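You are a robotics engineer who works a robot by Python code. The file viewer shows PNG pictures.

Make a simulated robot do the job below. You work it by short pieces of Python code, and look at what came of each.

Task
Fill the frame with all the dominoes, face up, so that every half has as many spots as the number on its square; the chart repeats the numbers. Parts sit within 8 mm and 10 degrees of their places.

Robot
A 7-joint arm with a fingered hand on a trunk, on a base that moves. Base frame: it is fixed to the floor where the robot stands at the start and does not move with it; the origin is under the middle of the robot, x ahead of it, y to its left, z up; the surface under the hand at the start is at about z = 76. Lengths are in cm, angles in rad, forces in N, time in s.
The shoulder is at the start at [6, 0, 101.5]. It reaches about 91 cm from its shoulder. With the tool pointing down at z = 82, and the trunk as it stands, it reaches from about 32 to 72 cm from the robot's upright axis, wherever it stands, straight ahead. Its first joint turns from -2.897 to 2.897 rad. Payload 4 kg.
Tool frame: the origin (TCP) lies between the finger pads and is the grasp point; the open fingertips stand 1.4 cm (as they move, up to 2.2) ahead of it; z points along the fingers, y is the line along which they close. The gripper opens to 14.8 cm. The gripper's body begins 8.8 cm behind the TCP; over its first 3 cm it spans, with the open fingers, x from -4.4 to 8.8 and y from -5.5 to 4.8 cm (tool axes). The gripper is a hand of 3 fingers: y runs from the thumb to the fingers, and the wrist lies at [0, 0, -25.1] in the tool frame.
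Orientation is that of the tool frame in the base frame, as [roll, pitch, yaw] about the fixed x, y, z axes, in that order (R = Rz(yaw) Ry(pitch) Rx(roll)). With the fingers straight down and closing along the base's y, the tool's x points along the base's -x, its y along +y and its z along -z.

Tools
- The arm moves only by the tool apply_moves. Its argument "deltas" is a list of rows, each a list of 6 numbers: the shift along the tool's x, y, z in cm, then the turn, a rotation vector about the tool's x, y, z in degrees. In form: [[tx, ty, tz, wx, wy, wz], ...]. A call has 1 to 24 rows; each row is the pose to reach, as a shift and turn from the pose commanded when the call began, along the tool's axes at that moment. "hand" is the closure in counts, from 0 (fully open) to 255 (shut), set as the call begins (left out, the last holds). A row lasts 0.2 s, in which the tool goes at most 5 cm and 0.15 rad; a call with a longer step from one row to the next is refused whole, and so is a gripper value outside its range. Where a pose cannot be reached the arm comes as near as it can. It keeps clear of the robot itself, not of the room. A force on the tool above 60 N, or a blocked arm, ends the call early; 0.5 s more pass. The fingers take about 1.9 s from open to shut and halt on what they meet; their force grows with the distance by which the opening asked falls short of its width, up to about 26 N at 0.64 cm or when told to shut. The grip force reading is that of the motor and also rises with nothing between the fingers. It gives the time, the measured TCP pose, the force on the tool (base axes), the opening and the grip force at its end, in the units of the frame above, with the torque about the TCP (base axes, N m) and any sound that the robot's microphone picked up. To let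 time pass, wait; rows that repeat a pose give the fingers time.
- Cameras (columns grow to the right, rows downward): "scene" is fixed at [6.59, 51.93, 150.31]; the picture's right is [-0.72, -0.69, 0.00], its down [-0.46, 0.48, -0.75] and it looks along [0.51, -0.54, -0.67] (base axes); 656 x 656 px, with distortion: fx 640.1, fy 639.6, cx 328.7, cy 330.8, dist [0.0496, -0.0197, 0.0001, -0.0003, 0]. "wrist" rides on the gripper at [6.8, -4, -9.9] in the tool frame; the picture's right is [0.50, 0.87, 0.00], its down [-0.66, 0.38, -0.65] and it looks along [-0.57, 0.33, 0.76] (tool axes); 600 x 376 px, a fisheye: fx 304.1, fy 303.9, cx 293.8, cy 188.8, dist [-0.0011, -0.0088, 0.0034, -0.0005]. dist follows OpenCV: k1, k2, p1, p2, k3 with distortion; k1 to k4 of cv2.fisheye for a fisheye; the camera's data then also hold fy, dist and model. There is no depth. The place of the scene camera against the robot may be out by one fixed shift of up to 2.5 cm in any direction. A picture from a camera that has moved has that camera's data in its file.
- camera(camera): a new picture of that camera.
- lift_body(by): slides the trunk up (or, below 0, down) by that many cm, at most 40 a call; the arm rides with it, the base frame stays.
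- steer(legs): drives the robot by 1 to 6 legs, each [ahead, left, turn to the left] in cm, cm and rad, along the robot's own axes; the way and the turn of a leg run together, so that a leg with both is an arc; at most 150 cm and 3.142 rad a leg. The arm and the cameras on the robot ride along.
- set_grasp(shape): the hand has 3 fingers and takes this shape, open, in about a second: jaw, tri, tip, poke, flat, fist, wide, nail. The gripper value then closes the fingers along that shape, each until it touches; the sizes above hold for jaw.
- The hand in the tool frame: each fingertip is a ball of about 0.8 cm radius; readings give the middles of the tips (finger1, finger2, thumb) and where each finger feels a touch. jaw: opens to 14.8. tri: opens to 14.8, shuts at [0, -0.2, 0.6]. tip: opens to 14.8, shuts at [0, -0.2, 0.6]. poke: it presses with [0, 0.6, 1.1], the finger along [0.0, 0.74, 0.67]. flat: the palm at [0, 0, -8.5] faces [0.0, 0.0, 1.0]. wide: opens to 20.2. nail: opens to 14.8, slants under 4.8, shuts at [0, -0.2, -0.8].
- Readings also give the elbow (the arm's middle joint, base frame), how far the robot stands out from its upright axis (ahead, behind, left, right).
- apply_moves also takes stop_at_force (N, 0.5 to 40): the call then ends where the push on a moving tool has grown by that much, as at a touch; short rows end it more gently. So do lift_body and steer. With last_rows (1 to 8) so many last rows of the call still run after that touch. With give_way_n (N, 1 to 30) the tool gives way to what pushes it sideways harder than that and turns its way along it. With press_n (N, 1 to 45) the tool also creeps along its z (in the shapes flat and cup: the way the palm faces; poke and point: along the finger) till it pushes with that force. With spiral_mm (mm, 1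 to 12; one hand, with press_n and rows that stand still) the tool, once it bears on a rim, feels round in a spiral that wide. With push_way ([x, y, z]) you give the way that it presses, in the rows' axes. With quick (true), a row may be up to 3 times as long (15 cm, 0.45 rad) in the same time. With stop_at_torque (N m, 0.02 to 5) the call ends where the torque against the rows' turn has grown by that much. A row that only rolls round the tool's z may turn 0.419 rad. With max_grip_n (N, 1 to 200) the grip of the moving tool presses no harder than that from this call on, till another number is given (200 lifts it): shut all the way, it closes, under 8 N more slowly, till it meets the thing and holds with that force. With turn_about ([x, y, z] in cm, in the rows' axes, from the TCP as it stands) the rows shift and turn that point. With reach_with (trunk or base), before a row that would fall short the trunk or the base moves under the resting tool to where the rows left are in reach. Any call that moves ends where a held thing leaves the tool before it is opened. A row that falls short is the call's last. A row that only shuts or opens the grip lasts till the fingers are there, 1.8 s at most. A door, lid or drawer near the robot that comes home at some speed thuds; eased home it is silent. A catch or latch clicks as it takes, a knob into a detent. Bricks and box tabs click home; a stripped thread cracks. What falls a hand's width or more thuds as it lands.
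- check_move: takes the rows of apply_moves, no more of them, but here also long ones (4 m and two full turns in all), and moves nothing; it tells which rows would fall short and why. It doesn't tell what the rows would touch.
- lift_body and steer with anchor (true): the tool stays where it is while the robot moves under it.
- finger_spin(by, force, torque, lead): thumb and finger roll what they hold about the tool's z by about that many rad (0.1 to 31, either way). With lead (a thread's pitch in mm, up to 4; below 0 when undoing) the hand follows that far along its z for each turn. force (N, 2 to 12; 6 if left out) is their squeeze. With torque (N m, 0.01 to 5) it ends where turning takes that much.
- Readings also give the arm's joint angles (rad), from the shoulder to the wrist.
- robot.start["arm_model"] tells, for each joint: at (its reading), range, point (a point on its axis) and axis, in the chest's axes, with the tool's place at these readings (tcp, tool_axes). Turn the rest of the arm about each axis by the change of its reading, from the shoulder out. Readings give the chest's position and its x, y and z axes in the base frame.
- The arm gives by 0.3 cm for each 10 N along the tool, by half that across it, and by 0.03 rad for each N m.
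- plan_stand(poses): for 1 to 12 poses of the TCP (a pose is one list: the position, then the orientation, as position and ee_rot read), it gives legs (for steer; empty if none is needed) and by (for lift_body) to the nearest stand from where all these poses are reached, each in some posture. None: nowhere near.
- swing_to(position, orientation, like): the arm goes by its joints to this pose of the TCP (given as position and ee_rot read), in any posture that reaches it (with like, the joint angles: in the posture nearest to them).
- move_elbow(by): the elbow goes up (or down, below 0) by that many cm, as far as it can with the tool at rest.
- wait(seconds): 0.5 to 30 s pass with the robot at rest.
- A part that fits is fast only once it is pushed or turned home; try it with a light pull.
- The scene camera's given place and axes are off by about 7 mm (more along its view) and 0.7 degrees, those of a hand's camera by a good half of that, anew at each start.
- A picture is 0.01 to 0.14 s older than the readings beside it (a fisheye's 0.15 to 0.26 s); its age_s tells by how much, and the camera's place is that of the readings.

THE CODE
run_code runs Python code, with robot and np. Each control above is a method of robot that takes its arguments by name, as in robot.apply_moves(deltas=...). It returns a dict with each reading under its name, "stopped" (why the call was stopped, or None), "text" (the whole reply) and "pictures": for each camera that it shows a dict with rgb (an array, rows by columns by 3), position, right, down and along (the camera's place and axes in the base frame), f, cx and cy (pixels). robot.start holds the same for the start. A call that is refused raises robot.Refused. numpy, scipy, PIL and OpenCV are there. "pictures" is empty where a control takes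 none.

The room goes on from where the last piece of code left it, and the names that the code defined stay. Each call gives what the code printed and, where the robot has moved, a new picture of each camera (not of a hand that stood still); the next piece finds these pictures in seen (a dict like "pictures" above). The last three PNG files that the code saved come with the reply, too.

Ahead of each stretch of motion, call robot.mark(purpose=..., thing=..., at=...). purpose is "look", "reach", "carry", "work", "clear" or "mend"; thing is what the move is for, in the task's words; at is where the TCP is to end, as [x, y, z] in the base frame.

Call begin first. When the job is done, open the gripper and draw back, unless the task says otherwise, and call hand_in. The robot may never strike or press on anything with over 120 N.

Request:
begin()

```text
The code runs in /workdir/runs/start0.
time_s: 0.0
position: [33.18, -21.82, 101.82]
ee_rot: [3.141, 0.0, 3.141]
contact_force: [0.1, 0.2, -0.3]
torque: [0.04, 0.02, 0.03]
grip_width: 14.79
grasp_force: 0.1
shape: jaw
fingertips: [[7.09, 4.08, 0.6], [-7.13, 4.11, 0.6], [0.04, -8.18, 0.54]]
joint angles: [0.269, -0.012, -0.407, 1.95, -0.005, 1.203, -2.244]
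elbow: [8.3, -2.17, 135.24]
trunk travel left (down, up): [-45.0, 14.0]
robot x, y, heading: [0.25, 0.25, 0.003]
stands out: [41.3, 28.5, 32.5, 30.9]
chest position: [0.02, -0.0, 101.57]
chest axes: [[1.0, 0.0, 0.0], [0.0, 1.0, 0.0], [0.0, 0.0, 1.0]]
at 0 s; pictures: scene, wrist
```

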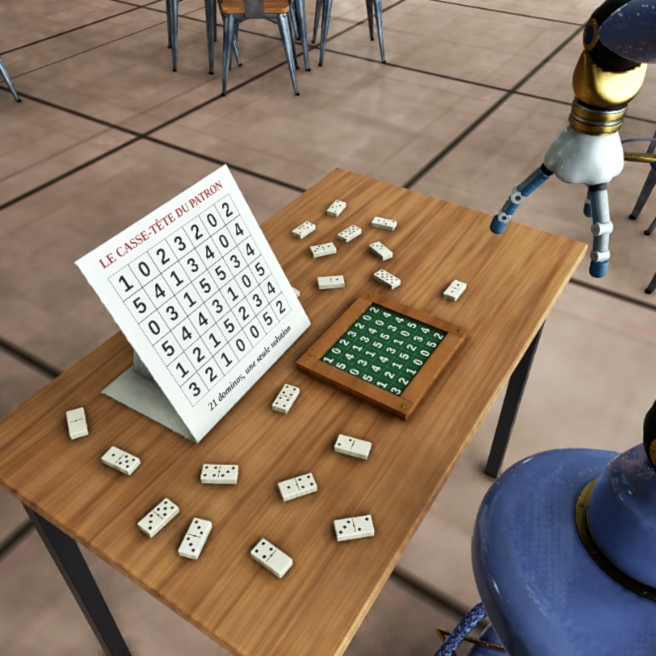

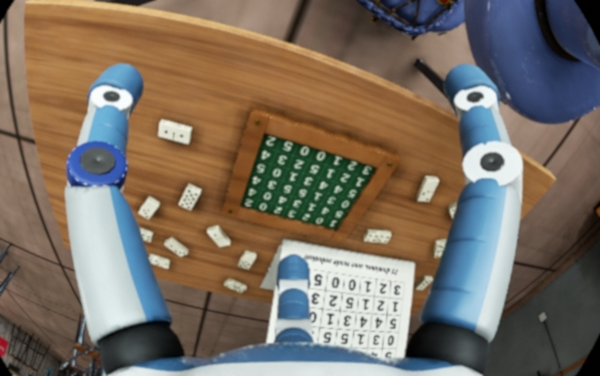

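```python
import cv2, json
from PIL import Image
print(robot.start.keys())
print(robot.start['text'])
print(robot.start['arm_model'])
for k,p in robot.start['pictures'].items():
    print(k,{a:(b if a!='rgb' else b.shape) for a,b in p.items()})
sc=robot.start['pictures']['scene']['rgb']
Image.fromarray(sc).save('sc0.png')
Image.fromarray(robot.start['pictures']['wrist']['rgb']).save('wr0.png')
def crop(img,x0,y0,x1,y1,s,name):
    im=cv2.resize(img[y0:y1,x0:x1],None,fx=s,fy=s,interpolation=cv2.INTER_CUBIC)
    Image.fromarray(im).save(name)
crop(sc,60,150,330,450,4,'a.png')
crop(sc,280,180,490,430,5,'b.png')
crop(sc,50,370,400,590,4,'c.png')
import time
```

```text
dict_keys(['stopped', 'text', 'time_s', 'position', 'ee_rot', 'contact_force', 'torque', 'grip_width', 'grasp_force', 'shape', 'fingertips', 'joint angles', 'elbow', 'trunk travel left (down, up)', 'robot x, y, heading', 'stands out', 'chest position', 'chest axes', 'pictures', 'arm_model'])
time_s: 0.0
position: [33.18, -21.82, 101.82]
ee_rot: [3.141, 0.0, 3.141]
contact_force: [0.1, 0.2, -0.3]
torque: [0.04, 0.02, 0.03]
grip_width: 14.79
grasp_force: 0.1
shape: jaw
fingertips: [[7.09, 4.08, 0.6], [-7.13, 4.11, 0.6], [0.04, -8.18, 0.54]]
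joint angles: [0.269, -0.012, -0.407, 1.95, -0.005, 1.203, -2.244]
elbow: [8.3, -2.17, 135.24]
trunk travel left (down, up): [-45.0, 14.0]
robot x, y, heading: [0.25, 0.25, 0.003]
stands out: [41.3, 28.5, 32.5, 30.9]
chest position: [0.02, -0.0, 101.57]
chest axes: [[1.0, 0.0, 0.0], [0.0, 1.0, 0.0], [0.0, 0.0, 1.0]]
{'at': [0.26808, -0.01274, -0.40701, 1.95023, -0.00559, 1.20288, -2.24397], 'range': [[-2.86234, 2.86234], [-1.46608, 2.05949], [-2.56563, 2.56563], [0.03491, 2.56563], [-2.86234, 2.86234], [-2.00713, 2.00713], [-3.00197, 3.00197]], 'point': [[6.0, 0.0, -16.17], [6.0, 0.0, 0.02], [5.88, 0.03, 10.12], [8.44, -2.17, 33.72], [17.0, -9.03, 33.4], [33.05, -21.82, 25.5], [33.05, -21.82, 18.5]], 'axis': [[0.0, 0.0, -1.0], [0.2649, 0.9643, 0.0], [-0.0122, 0.0033, 0.9999], [0.6249, 0.7807, 0.005], [0.7296, -0.5817, -0.3596], [0.6234, 0.7819, -0.0001], [0.0, -0.0002, -1.0]], 'slides': [False, False, False, False, False, False, False], 'tcp': [33.05, -21.82, 0.43], 'tool_axes': [[-1.0, -0.0001, 0.0], [-0.0001, 1.0, -0.0002], [0.0, -0.0002, -1.0]]}
scene {'position': array([  6.59,  51.93, 150.31]), 'right': array([-0.7232, -0.6907,  0.    ]), 'down': array([-0.4604,  0.4821, -0.7454]), 'along': array([ 0.5148, -0.539 , -0.6667]), 'f': 640.1, 'cx': 328.7, 'cy': 330.8, 'fy': 639.6, 'dist': array([ 0.0496, -0.0197,  0.0001, -0.0003,  0.    ]), 'model': 'radial', 'age_s': 0.114, 'rgb': (656, 656, 3)}
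wrist {'position': array([ 26.24, -25.77, 111.81]), 'right': array([-0.5006,  0.8657,  0.0009]), 'down': array([0.6562, 0.3787, 0.6527]), 'along': array([ 0.5647,  0.3274, -0.7576]), 'f': 304.1, 'cx': 293.8, 'cy': 188.8, 'fy': 303.9, 'dist': array([-0.0011, -0.0088,  0.0034, -0.0005]), 'model': 'fisheye', 'age_s': 0.19, 'rgb': (376, 600, 3)}
at 0 s; pictures: a.png, b.png, c.png
```

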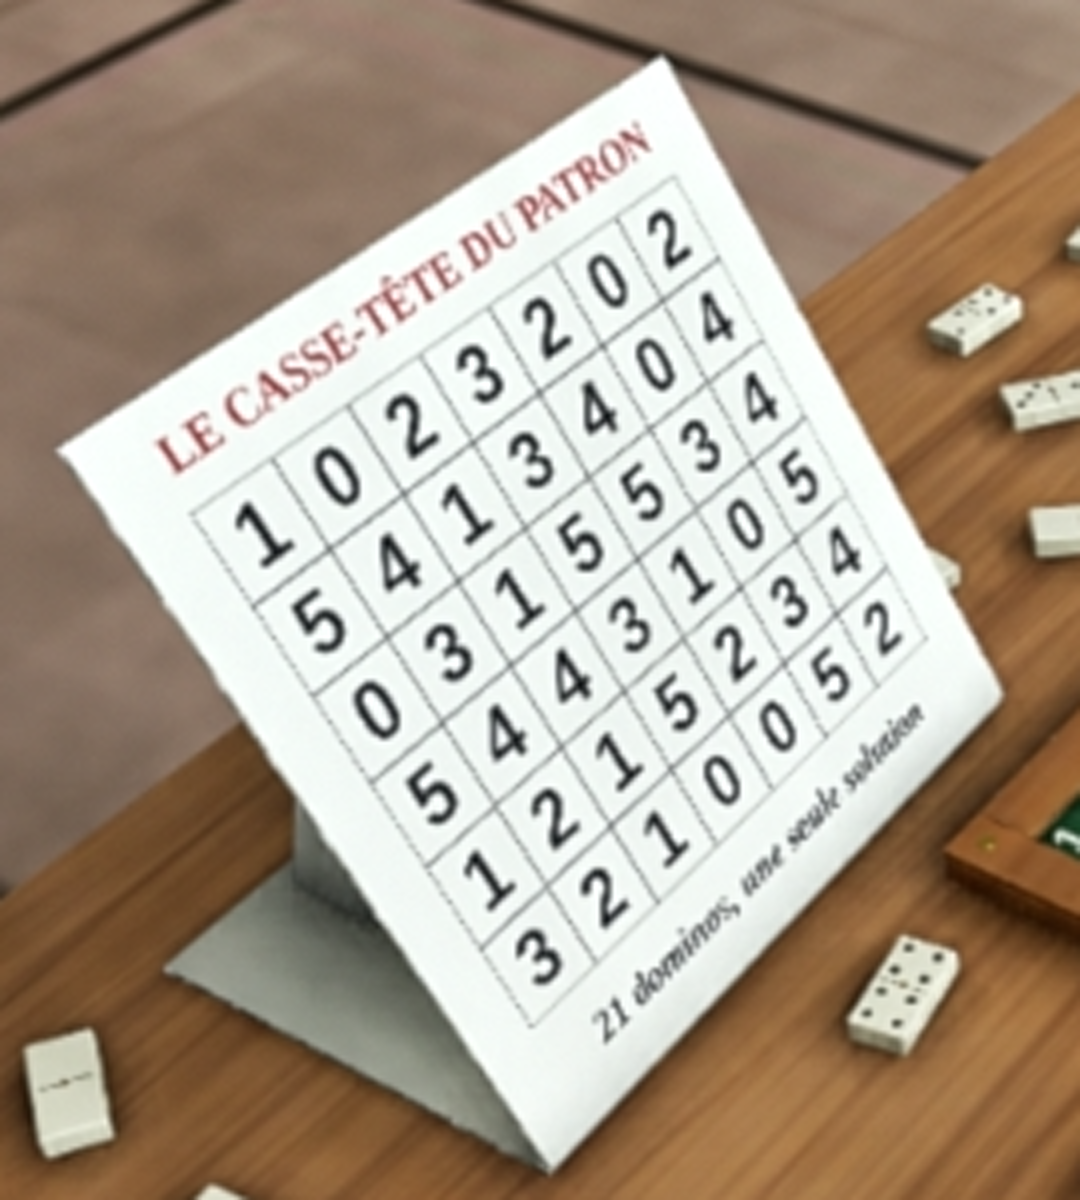

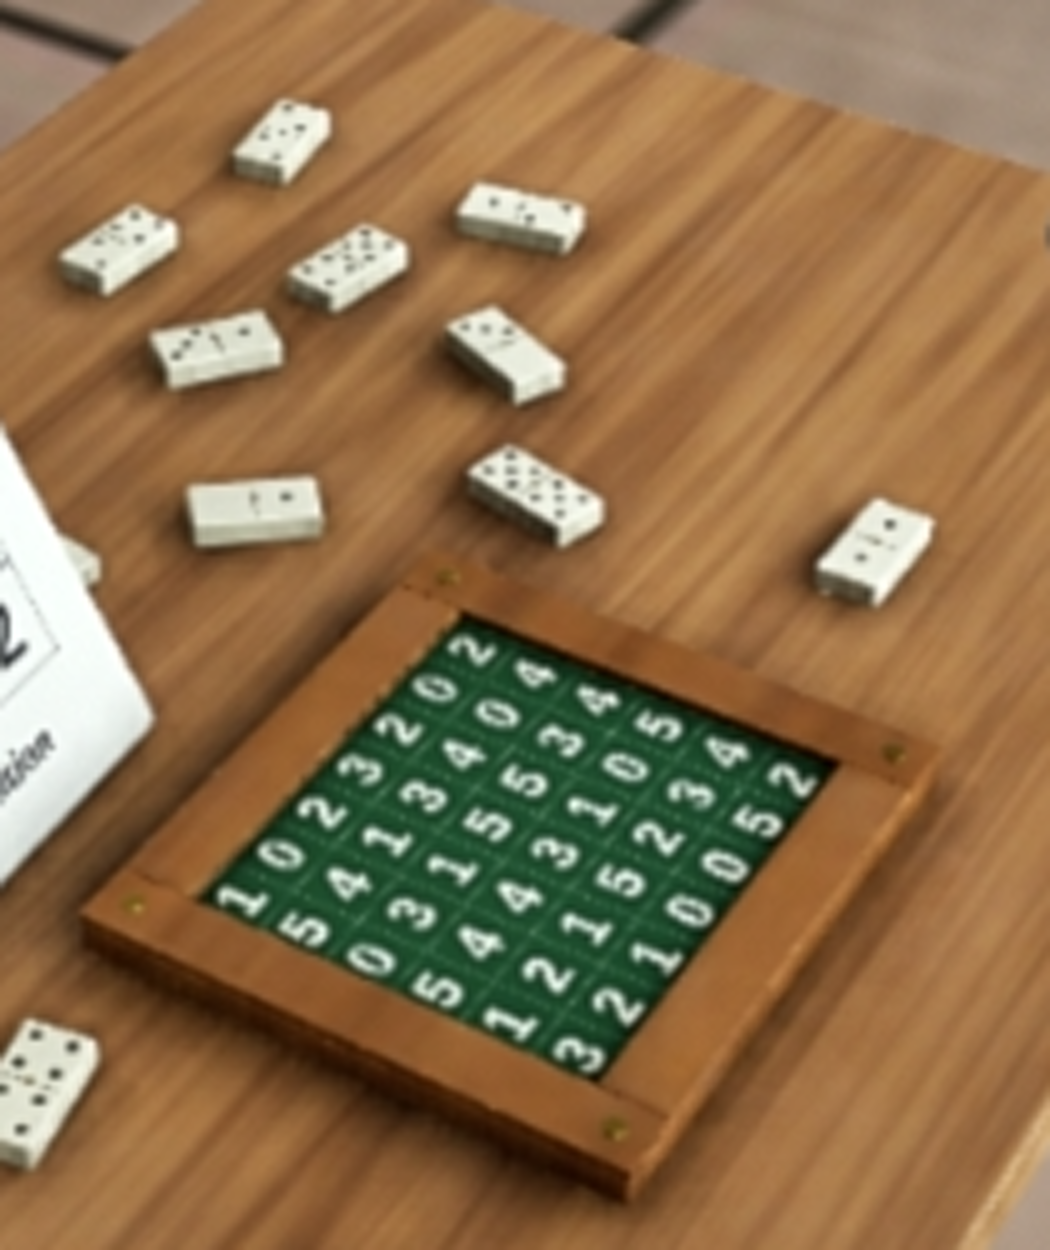

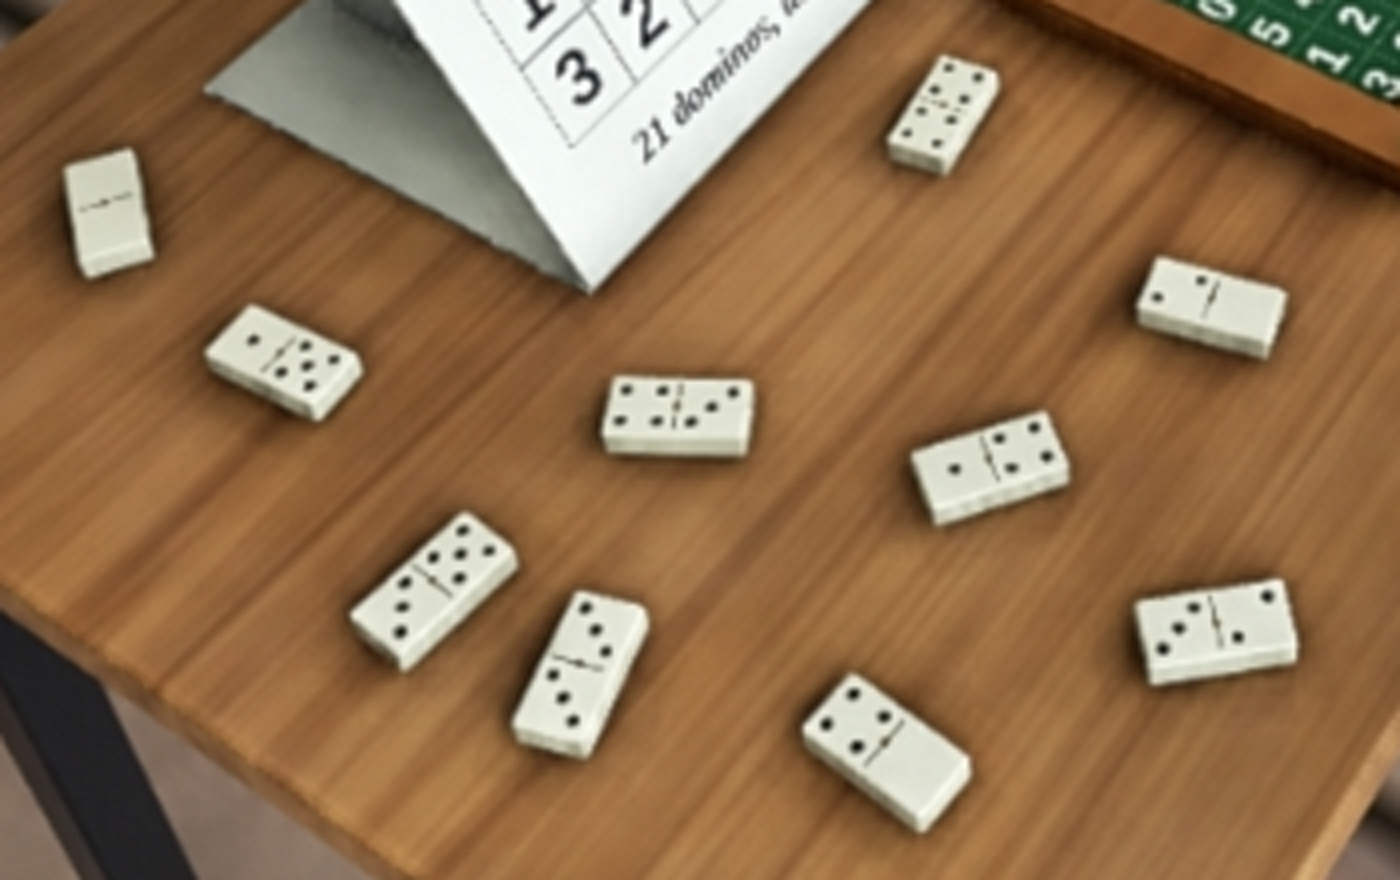

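```python
G=[[1,0,2,3,2,0,2],[5,4,1,3,4,0,4],[0,3,1,5,5,3,4],[5,4,4,3,1,0,5],[1,2,1,5,2,3,4],[3,2,1,0,0,5,2]]
from collections import Counter
print(Counter(sum(G,[])))
sols=[]
def solve(cov,used,pl):
    for r in range(6):
        for c in range(7):
            if (r,c) not in cov:
                for dr,dc in((0,1),(1,0)):
                    r2,c2=r+dr,c+dc
                    if r2<6 and c2<7 and (r2,c2) not in cov:
                        k=tuple(sorted((G[r][c],G[r2][c2])))
                        if k not in used:
                            solve(cov|{(r,c),(r2,c2)},used|{k},pl+[((r,c),(r2,c2),k)])
                return
    sols.append(pl)
solve(frozenset(),frozenset(),[])
print(len(sols))
SOL=sols[0]
for s in SOL: print(s)
L=[[' ']*7 for _ in range(6)]
for i,(a,b,k) in enumerate(SOL):
    L[a[0]][a[1]]=L[b[0]][b[1]]=chr(65+i)
for r in range(6): print(' '.join(L[r][c]+str(G[r][c]) for c in range(7)))

def project(cam,P):
    P=np.asarray(P,float)
    d=P-cam['position']
    x=d@cam['right'];y=d@cam['down'];z=d@cam['along']
    k=cam['dist']
    if cam['model']=='fisheye':
        r=np.hypot(x,y);th=np.arctan2(r,z)
        td=th*(1+k[0]*th**2+k[1]*th**4+k[2]*th**6+k[3]*th**8)
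        s=td/np.maximum(r,1e-9)
        u=x*s;v=y*s
    else:
        a=x/z;b=y/z;r2=a*a+b*b
        f=1+k[0]*r2+k[1]*r2**2+k[4]*r2**3
        u=a*f+2*k[2]*a*b+k[3]*(r2+2*a*a);v=b*f+k[2]*(r2+2*b*b)+2*k[3]*a*b
    return np.stack([cam['f']*u+cam['cx'],cam['fy']*v+cam['cy']],-1)
def ray(cam,uv):
    uv=np.asarray(uv,float).reshape(-1,2)
    K=np.array([[cam['f'],0,cam['cx']],[0,cam['fy'],cam['cy']],[0,0,1]])
    k=cam['dist']
    if cam['model']=='fisheye':
        u=(uv[:,0]-cam['cx'])/cam['f'];v=(uv[:,1]-cam['cy'])/cam['fy']
        td=np.hypot(u,v);th=td.copy()
        for _ in range(20):
            th=td/(1+k[0]*th**2+k[1]*th**4+k[2]*th**6+k[3]*th**8)
        s=np.sin(th)/np.maximum(td,1e-9)
        d=np.stack([u*s,v*s,np.cos(th)],-1)
    else:
        n=cv2.undistortPoints(uv.reshape(-1,1,2),K,np.array(k)).reshape(-1,2)
        d=np.c_[n,np.ones(len(n))]
    D=d[:,:1]*cam['right']+d[:,1:2]*cam['down']+d[:,2:]*cam['along']
    return D/np.linalg.norm(D,axis=1,keepdims=True)
def onplane(cam,uv,z):
    D=ray(cam,uv);t=(z-cam['position'][2])/D[:,2]
    return cam['position']+D*t[:,None]
def rect(cam,z,x0,x1,y0,y1,s,grid=5):
    # picture: up = +x, left = +y
    xs=x1-(np.arange(int((x1-x0)*s))+.5)/s; ys=y1-(np.arange(int((y1-y0)*s))+.5)/s
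    X,Y=np.meshgrid(xs,ys,indexing='ij')
    uv=project(cam,np.stack([X,Y,np.full_like(X,z)],-1)).astype(np.float32)
    im=cv2.remap(cam['rgb'],uv[...,0],uv[...,1],cv2.INTER_CUBIC)
    if grid:
        for x in np.arange(np.ceil(x0/grid)*grid,x1,grid):
            r=int((x1-x)*s); cv2.line(im,(0,r),(12,r),(0,255,255),1); cv2.putText(im,'%g'%x,(14,r+4),0,0.45,(0,255,255),1)
        for y in np.arange(np.ceil(y0/grid)*grid,y1,grid):
            c=int((y1-y)*s); cv2.line(im,(c,0),(c,12),(0,255,255),1); cv2.putText(im,'%g'%y,(c-10,26),0,0.45,(0,255,255),1)
    return im
S0=robot.start['pictures']['scene'];W0=robot.start['pictures']['wrist']
Image.fromarray(rect(S0,77,20,90,-60,55,12)).save('a.png')
Image.fromarray(rect(W0,77,20,90,-60,55,12)).save('b.png')
crop(W0['rgb'],120,90,480,320,4,'c.png')
```

```text
Counter({1: 7, 0: 7, 2: 7, 3: 7, 5: 7, 4: 7})
1
((0, 0), (1, 0), (1, 5))
((0, 1), (1, 1), (0, 4))
((0, 2), (1, 2), (1, 2))
((0, 3), (1, 3), (3, 3))
((0, 4), (1, 4), (2, 4))
((0, 5), (0, 6), (0, 2))
((1, 5), (2, 5), (0, 3))
((1, 6), (2, 6), (4, 4))
((2, 0), (3, 0), (0, 5))
((2, 1), (3, 1), (3, 4))
((2, 2), (3, 2), (1, 4))
((2, 3), (2, 4), (5, 5))
((3, 3), (4, 3), (3, 5))
((3, 4), (3, 5), (0, 1))
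((3, 6), (4, 6), (4, 5))
((4, 0), (5, 0), (1, 3))
((4, 1), (5, 1), (2, 2))
((4, 2), (5, 2), (1, 1))
((4, 4), (4, 5), (2, 3))
((5, 3), (5, 4), (0, 0))
((5, 5), (5, 6), (2, 5))
A1 B0 C2 D3 E2 F0 F2
A5 B4 C1 D3 E4 G0 H4
I0 J3 K1 L5 L5 G3 H4
I5 J4 K4 M3 N1 N0 O5
P1 Q2 R1 M5 S2 S3 O4
P3 Q2 R1 T0 T0 U5 U2
at 0 s; pictures: a.png, b.png, c.png
```

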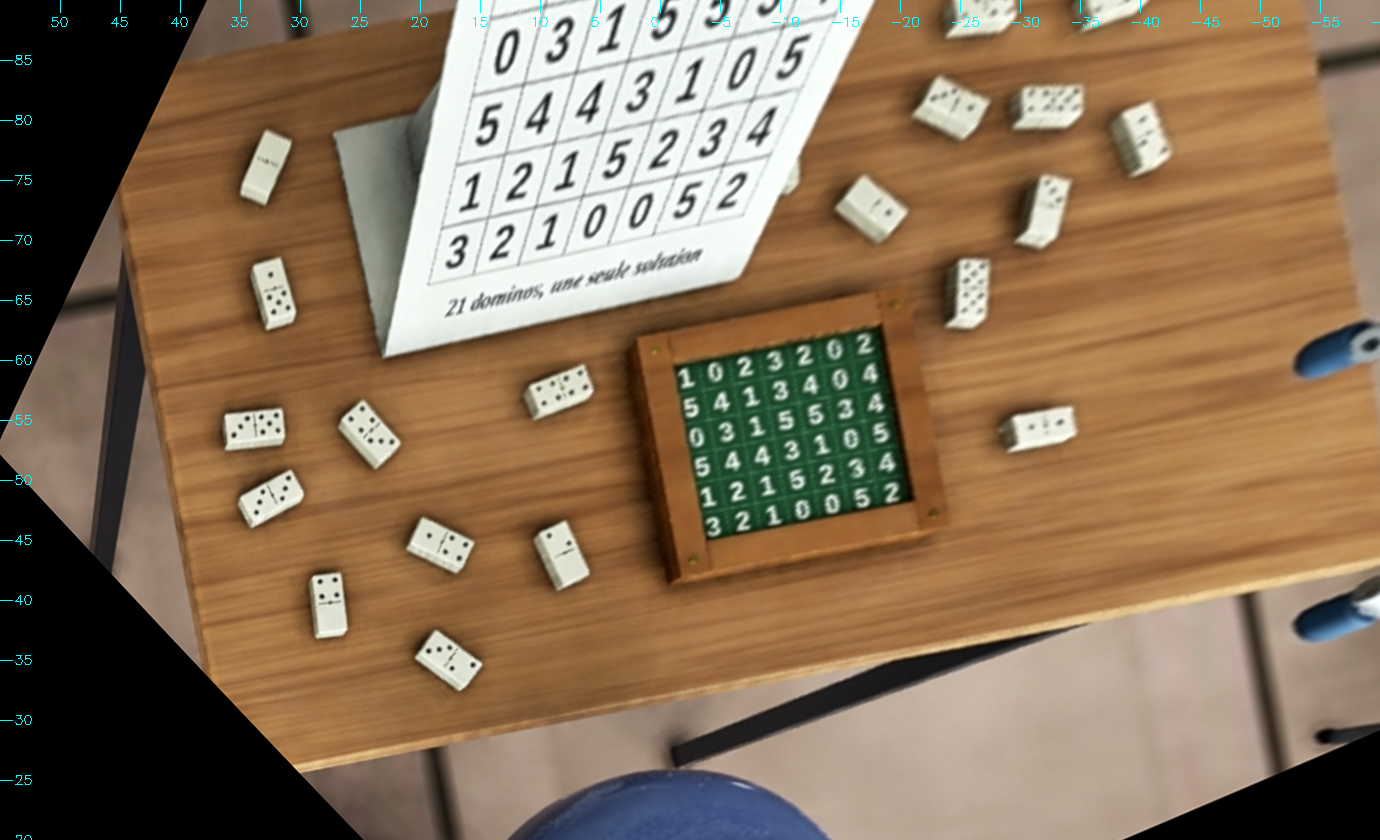

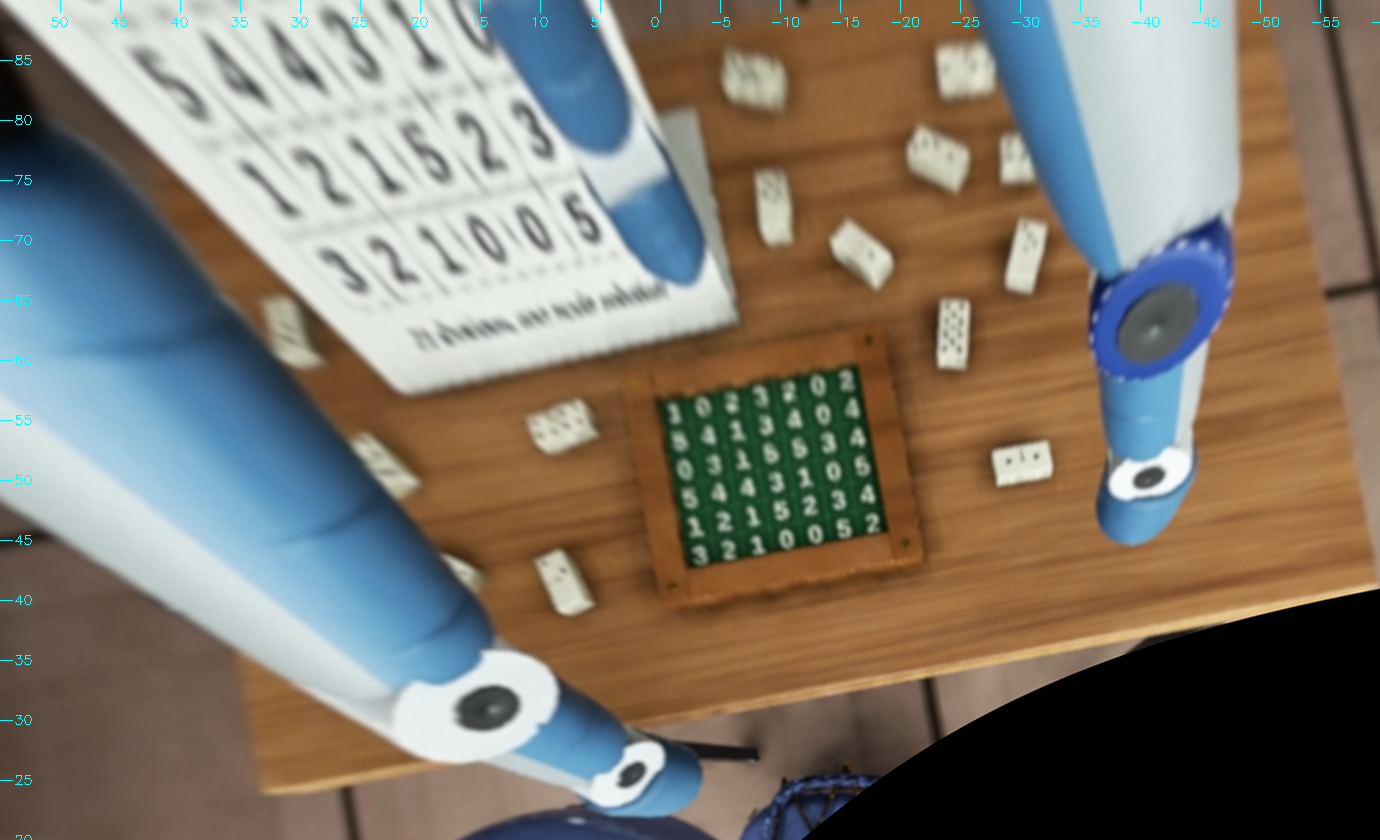

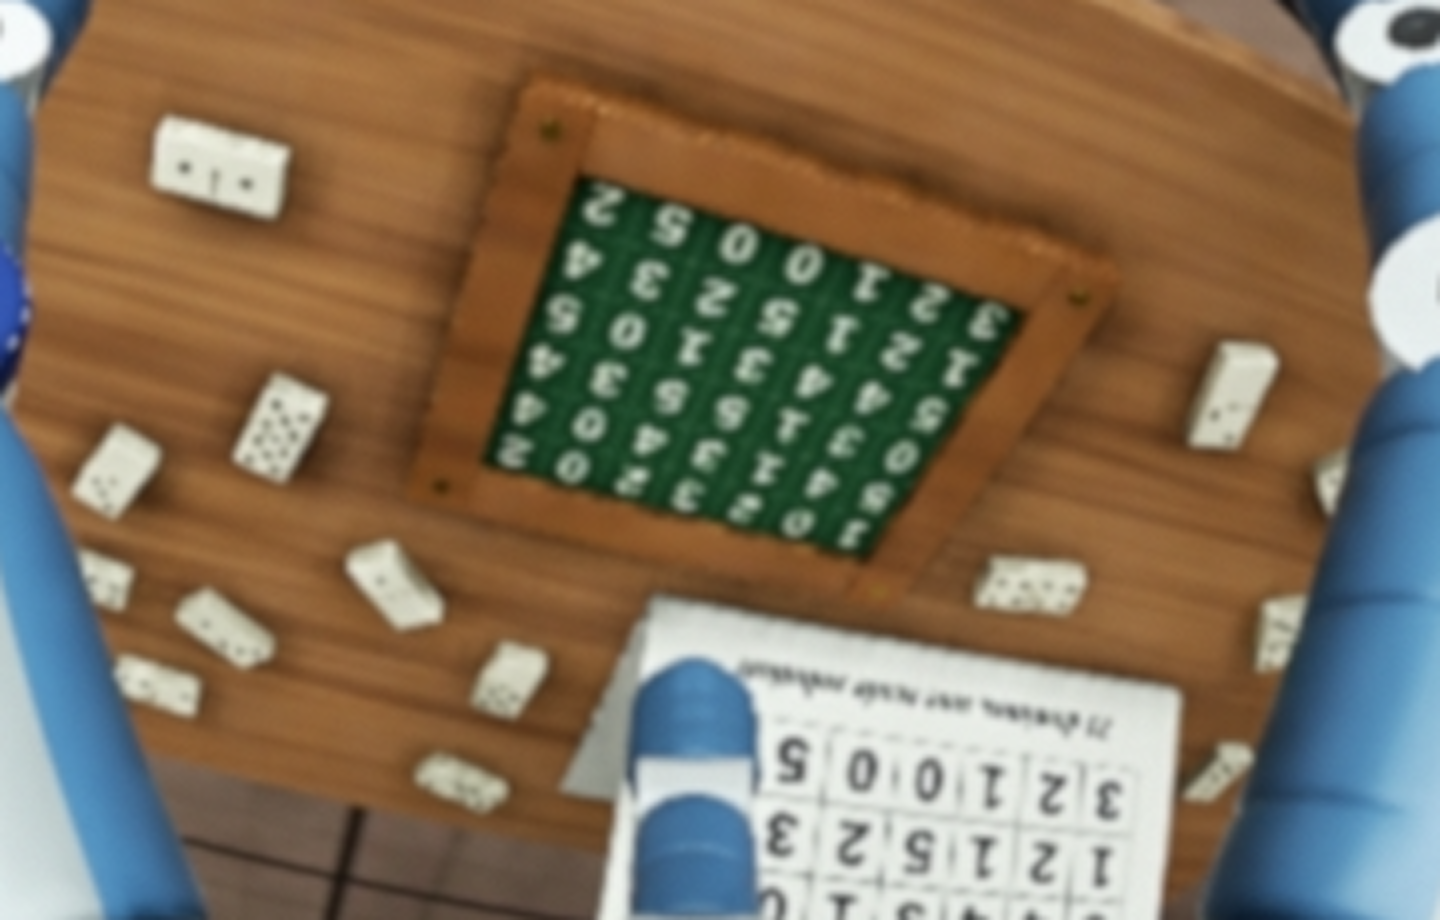

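```python
crop(sc,470,0,656,300,4,'a.png')
crop(sc,400,380,656,656,4,'b.png')
crop(sc,130,450,330,590,7,'c.png')
from scipy.spatial.transform import Rotation as Rot
def RT(r): return Rot.from_euler('xyz',r['ee_rot']).as_matrix(), np.array(r['position'],float)
R0,p0=RT(robot.start)
tips=np.array(robot.start['fingertips'])
print(project(S0,tips@R0.T+p0), project(W0,tips@R0.T+p0))
print([m for m in dir(robot) if not m.startswith('_')])
for P in [(86,-35),(83,-8),(72,-9.5),(72,31),(52,-10),(33,17)]:
    print(P, robot.plan_stand(poses=[[P[0],P[1],77,np.pi,0,np.pi]])['text'])
```

```text
[[601.97613974 282.84035395]
 [502.66109678 239.09191645]
 [595.40454997 222.68382491]] [[466.04366772  91.58441636]
 [292.52727625 274.2507438 ]
 [118.56512881  91.60593191]]
['Refused', 'start']
(86, -35) legs: [[30.0, -22.5, 0.0]]
by: 10.0
(83, -8) legs: [[30.0, 0.0, 0.0]]
by: 10.0
(72, -9.5) legs: [[15.0, 0.0, 0.0]]
by: 10.0
(72, 31) legs: [[30.0, 0.0, 0.0]]
by: 10.0
(52, -10) legs: []
by: 0.0
(33, 17) legs: []
by: 0.0
at 0 s; pictures: scene, wrist, a.png, b.png, c.png
```

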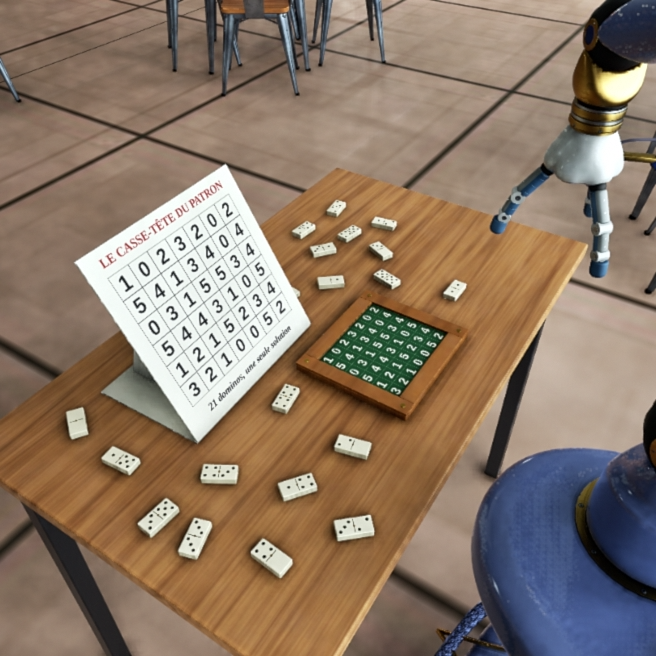

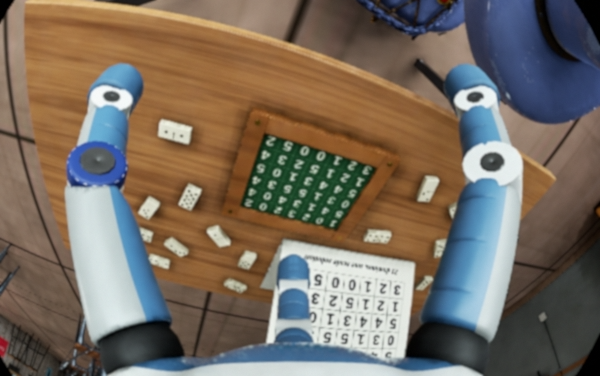

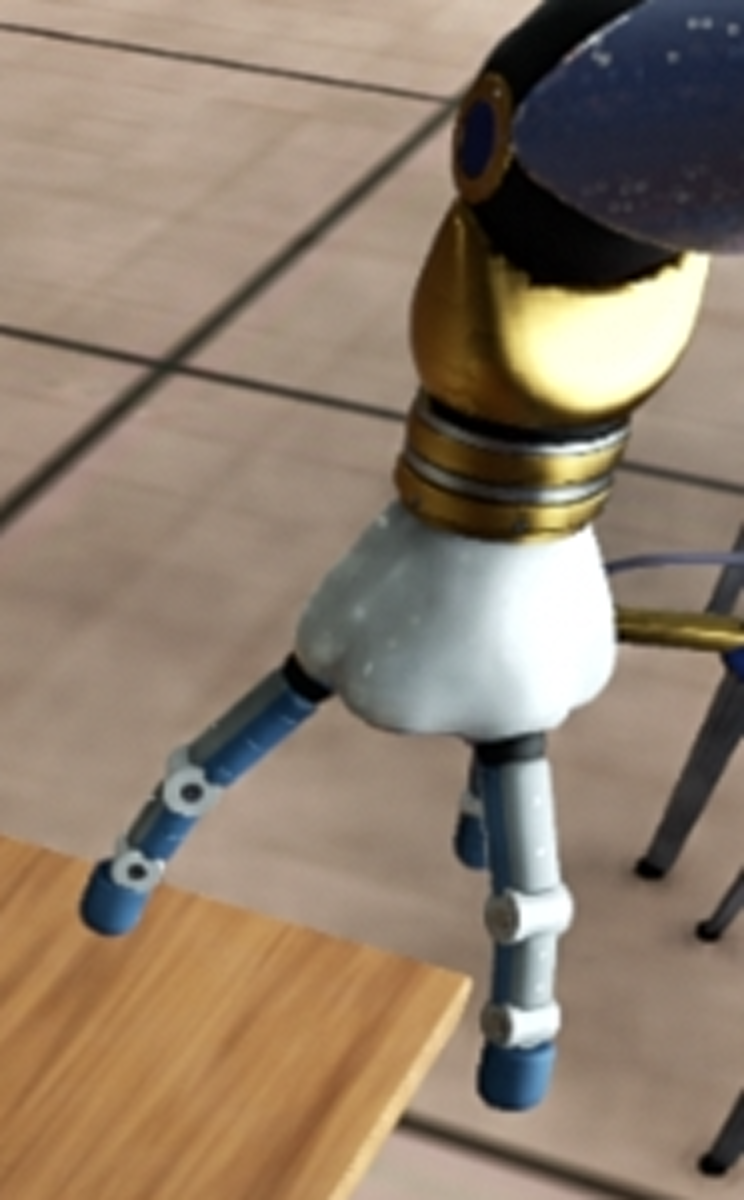

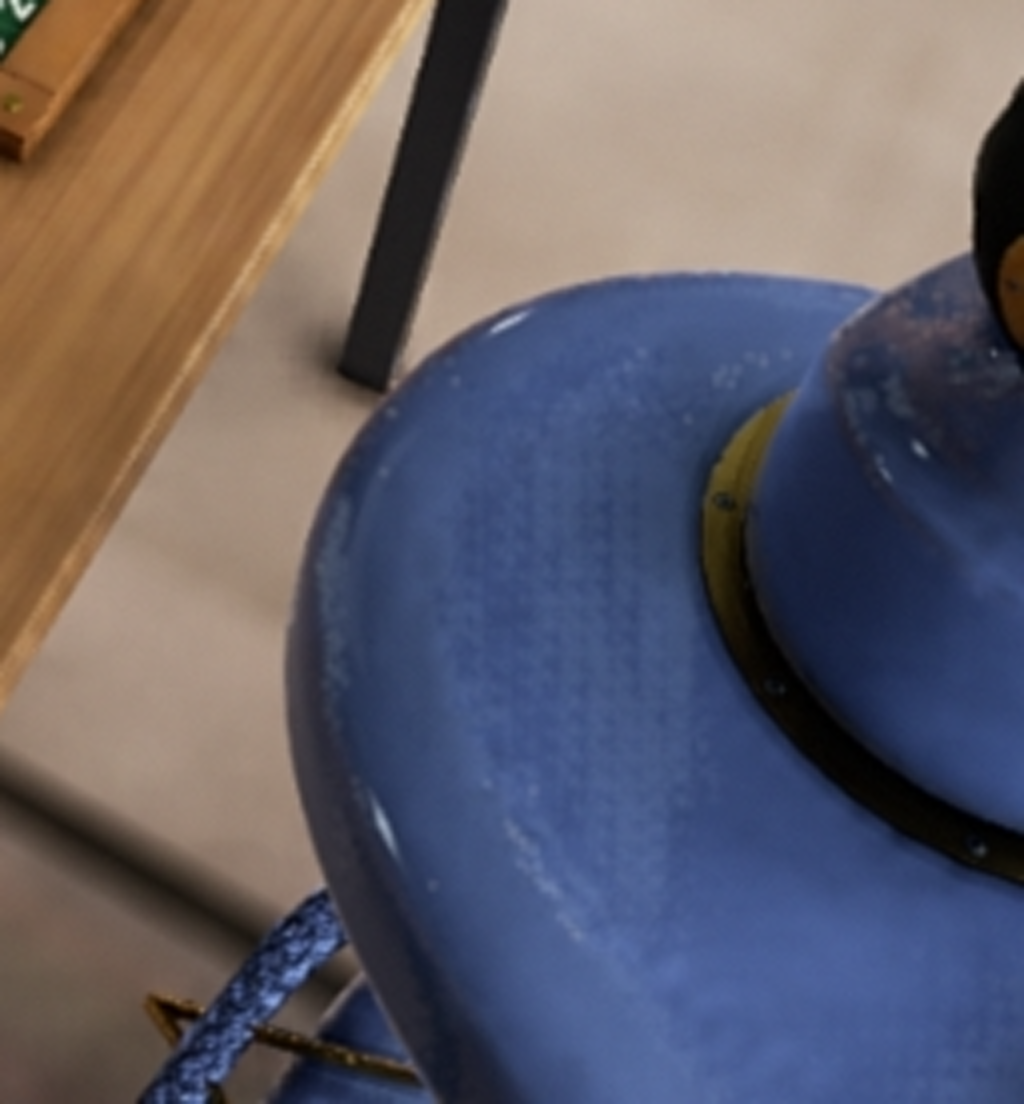

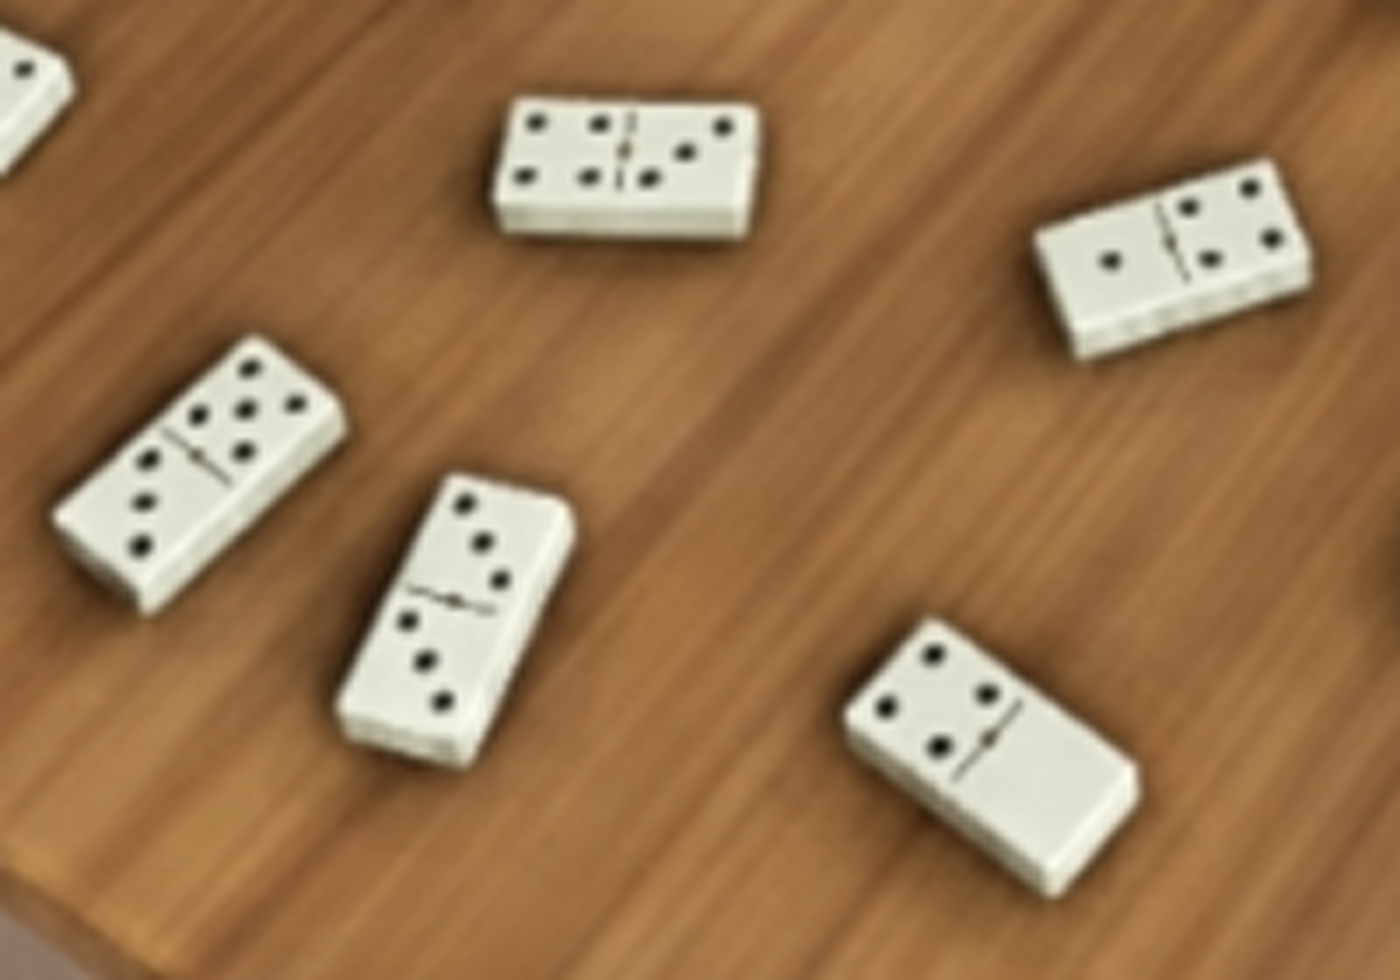

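```python
from scipy.optimize import least_squares
from scipy import ndimage as ndi
def blobs_in(img,poly,thr=None):
    g=img[...,2].astype(float)*.5+img[...,0]*.5
    m=np.zeros(g.shape,np.uint8); cv2.fillPoly(m,[np.round(poly).astype(np.int32)],1)
    return g,m
# digit centroids by guessed homography, in both start pictures
def digit_centroids(cam,corners_px,z=76.3):
    # corners: centres of cells (0,0),(0,6),(5,6),(5,0)
    P=onplane(cam,corners_px,z)[:,:2]
    H=cv2.getPerspectiveTransform(np.float32([[0,0],[6,0],[6,5],[0,5]]),np.float32(P))
    out={}
    t=np.linspace(-.42,.42,29)
    img=cam['rgb'].astype(np.float32)
    for r in range(6):
        for c in range(7):
            cc=np.array([c,r],float)
            for it in range(3):
                U,V=np.meshgrid(cc[0]+t,cc[1]+t)
                XY=cv2.perspectiveTransform(np.stack([U,V],-1).reshape(-1,1,2),H).reshape(29,29,2)
                uv=project(cam,np.dstack([XY,np.full((29,29),z)])).astype(np.float32)
                pa=cv2.remap(img,uv[...,0],uv[...,1],cv2.INTER_LINEAR)
                w=np.clip(pa[...,2]-75,0,None)*(pa[...,1]>pa[...,0]-5)
                cc=np.array([(U*w).sum(),(V*w).sum()])/w.sum()
            xy=cv2.perspectiveTransform(cc.reshape(1,1,2),H).ravel()
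            out[(r,c)]=project(cam,np.r_[xy,z])
    return out
dS=digit_centroids(S0,[(280+242/5,180+902/5),(280+474/5,180+652/5),(280+792/5,180+780/5),(280+580/5,180+1056/5)])
dW=digit_centroids(W0,[(120+850/4,90+532/4),(120+512/4,90+452/4),(120+602/4,90+206/4),(120+988/4,90+322/4)])
keys=[(r,c) for r in range(5) for c in range(1,6)]+[(r,6) for r in range(5)]
def corr(cam,x):
    c=dict(cam); Rm=Rot.from_rotvec(x[3:6]).as_matrix()
    c['position']=cam['position']+x[:3]
    for k in('right','down','along'): c[k]=Rm@cam[k]
    return c
tipS=np.array([(470+515/4-.4,1072/4-.4),(470+112/4-.4,904/4-.4),(470+478/4-.4,842/4-.4)])
exS=np.array([(280+447/5-.4,180+578/5-.4),(280+893/5-.4,180+752/5-.4),(280+615/5-.4,180+1130/5-.4),(280+876/5-.4,180+542/5-.4),(280+535/5-.4,180+483/5-.4),(50+1212/4-.4,370+297/4-.4),(50+942/4-.4,370+103/4-.4),(280+254/5-.4,180+502/5-.4)])
exW=np.array([(120+441/4-.4,90+486/4-.4),(120+550/4-.4,90+130/4-.4),(120+1078/4-.4,90+296/4-.4),(120+215/4-.4,90+177/4-.4),(120+278/4-.4,90+436/4-.4),(120+1225/4-.4,90+407/4-.4),(120+1030/4-.4,90+593/4-.4),(120+392/4-.4,90+593/4-.4)])
def res(x):
    cs=corr(S0,x[:6]);cw=corr(W0,x[6:12]);zf,zn,zd=x[12:15]
    a=project(cs,onplane(cw,[dW[k] for k in keys],zf))-np.array([dS[k] for k in keys])
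    b=project(cs,np.r_[onplane(cw,exW[:3],zn),onplane(cw,exW[3:],zd)])-exS
    c=project(cs,tips@R0.T+p0)-tipS
    return np.r_[a.ravel()/.5,b.ravel()/.7,c.ravel()/.7,x[:3]/1.5,x[3:6]/.008,x[6:9]/.25,x[9:12]/.004,(zf-76.3)/.5]
o=least_squares(res,np.r_[np.zeros(12),76.3,77,77]);print(o.x.round(3),np.sqrt(np.mean(o.fun**2)))
SC=corr(S0,o.x[:6]); zf=o.x[12]
P=onplane(SC,[dS[k] for k in keys],zf)
A=np.array([[1,k[0],k[1]] for k in keys]);co=np.linalg.lstsq(A,P[:,:2],rcond=None)[0];print(co,np.linalg.norm(co[1:],axis=1),np.degrees(np.arctan2(-co[1,1],-co[1,0])),np.degrees(np.arctan2(co[2,0],-co[2,1])))
Image.fromarray(rect(SC,o.x[13],38,66,-25,6,36)).save('a.png')
```

```text
[-4.6600e-01  5.3600e-01 -1.3510e+00  0.0000e+00  4.0000e-03 -8.0000e-03
 -3.1000e-02 -2.8600e-01  3.6400e-01  2.0000e-03 -3.0000e-03 -3.0000e-03
  7.6770e+01  7.7262e+01  7.6617e+01] 0.6224041791337046
[[56.31310767 -1.04591752]
 [-2.42380632 -0.44382342]
 [ 0.44513979 -2.43751629]] [2.46410558 2.47782871] 10.37648296311979 10.349323640653742
at 0 s; pictures: a.png
```

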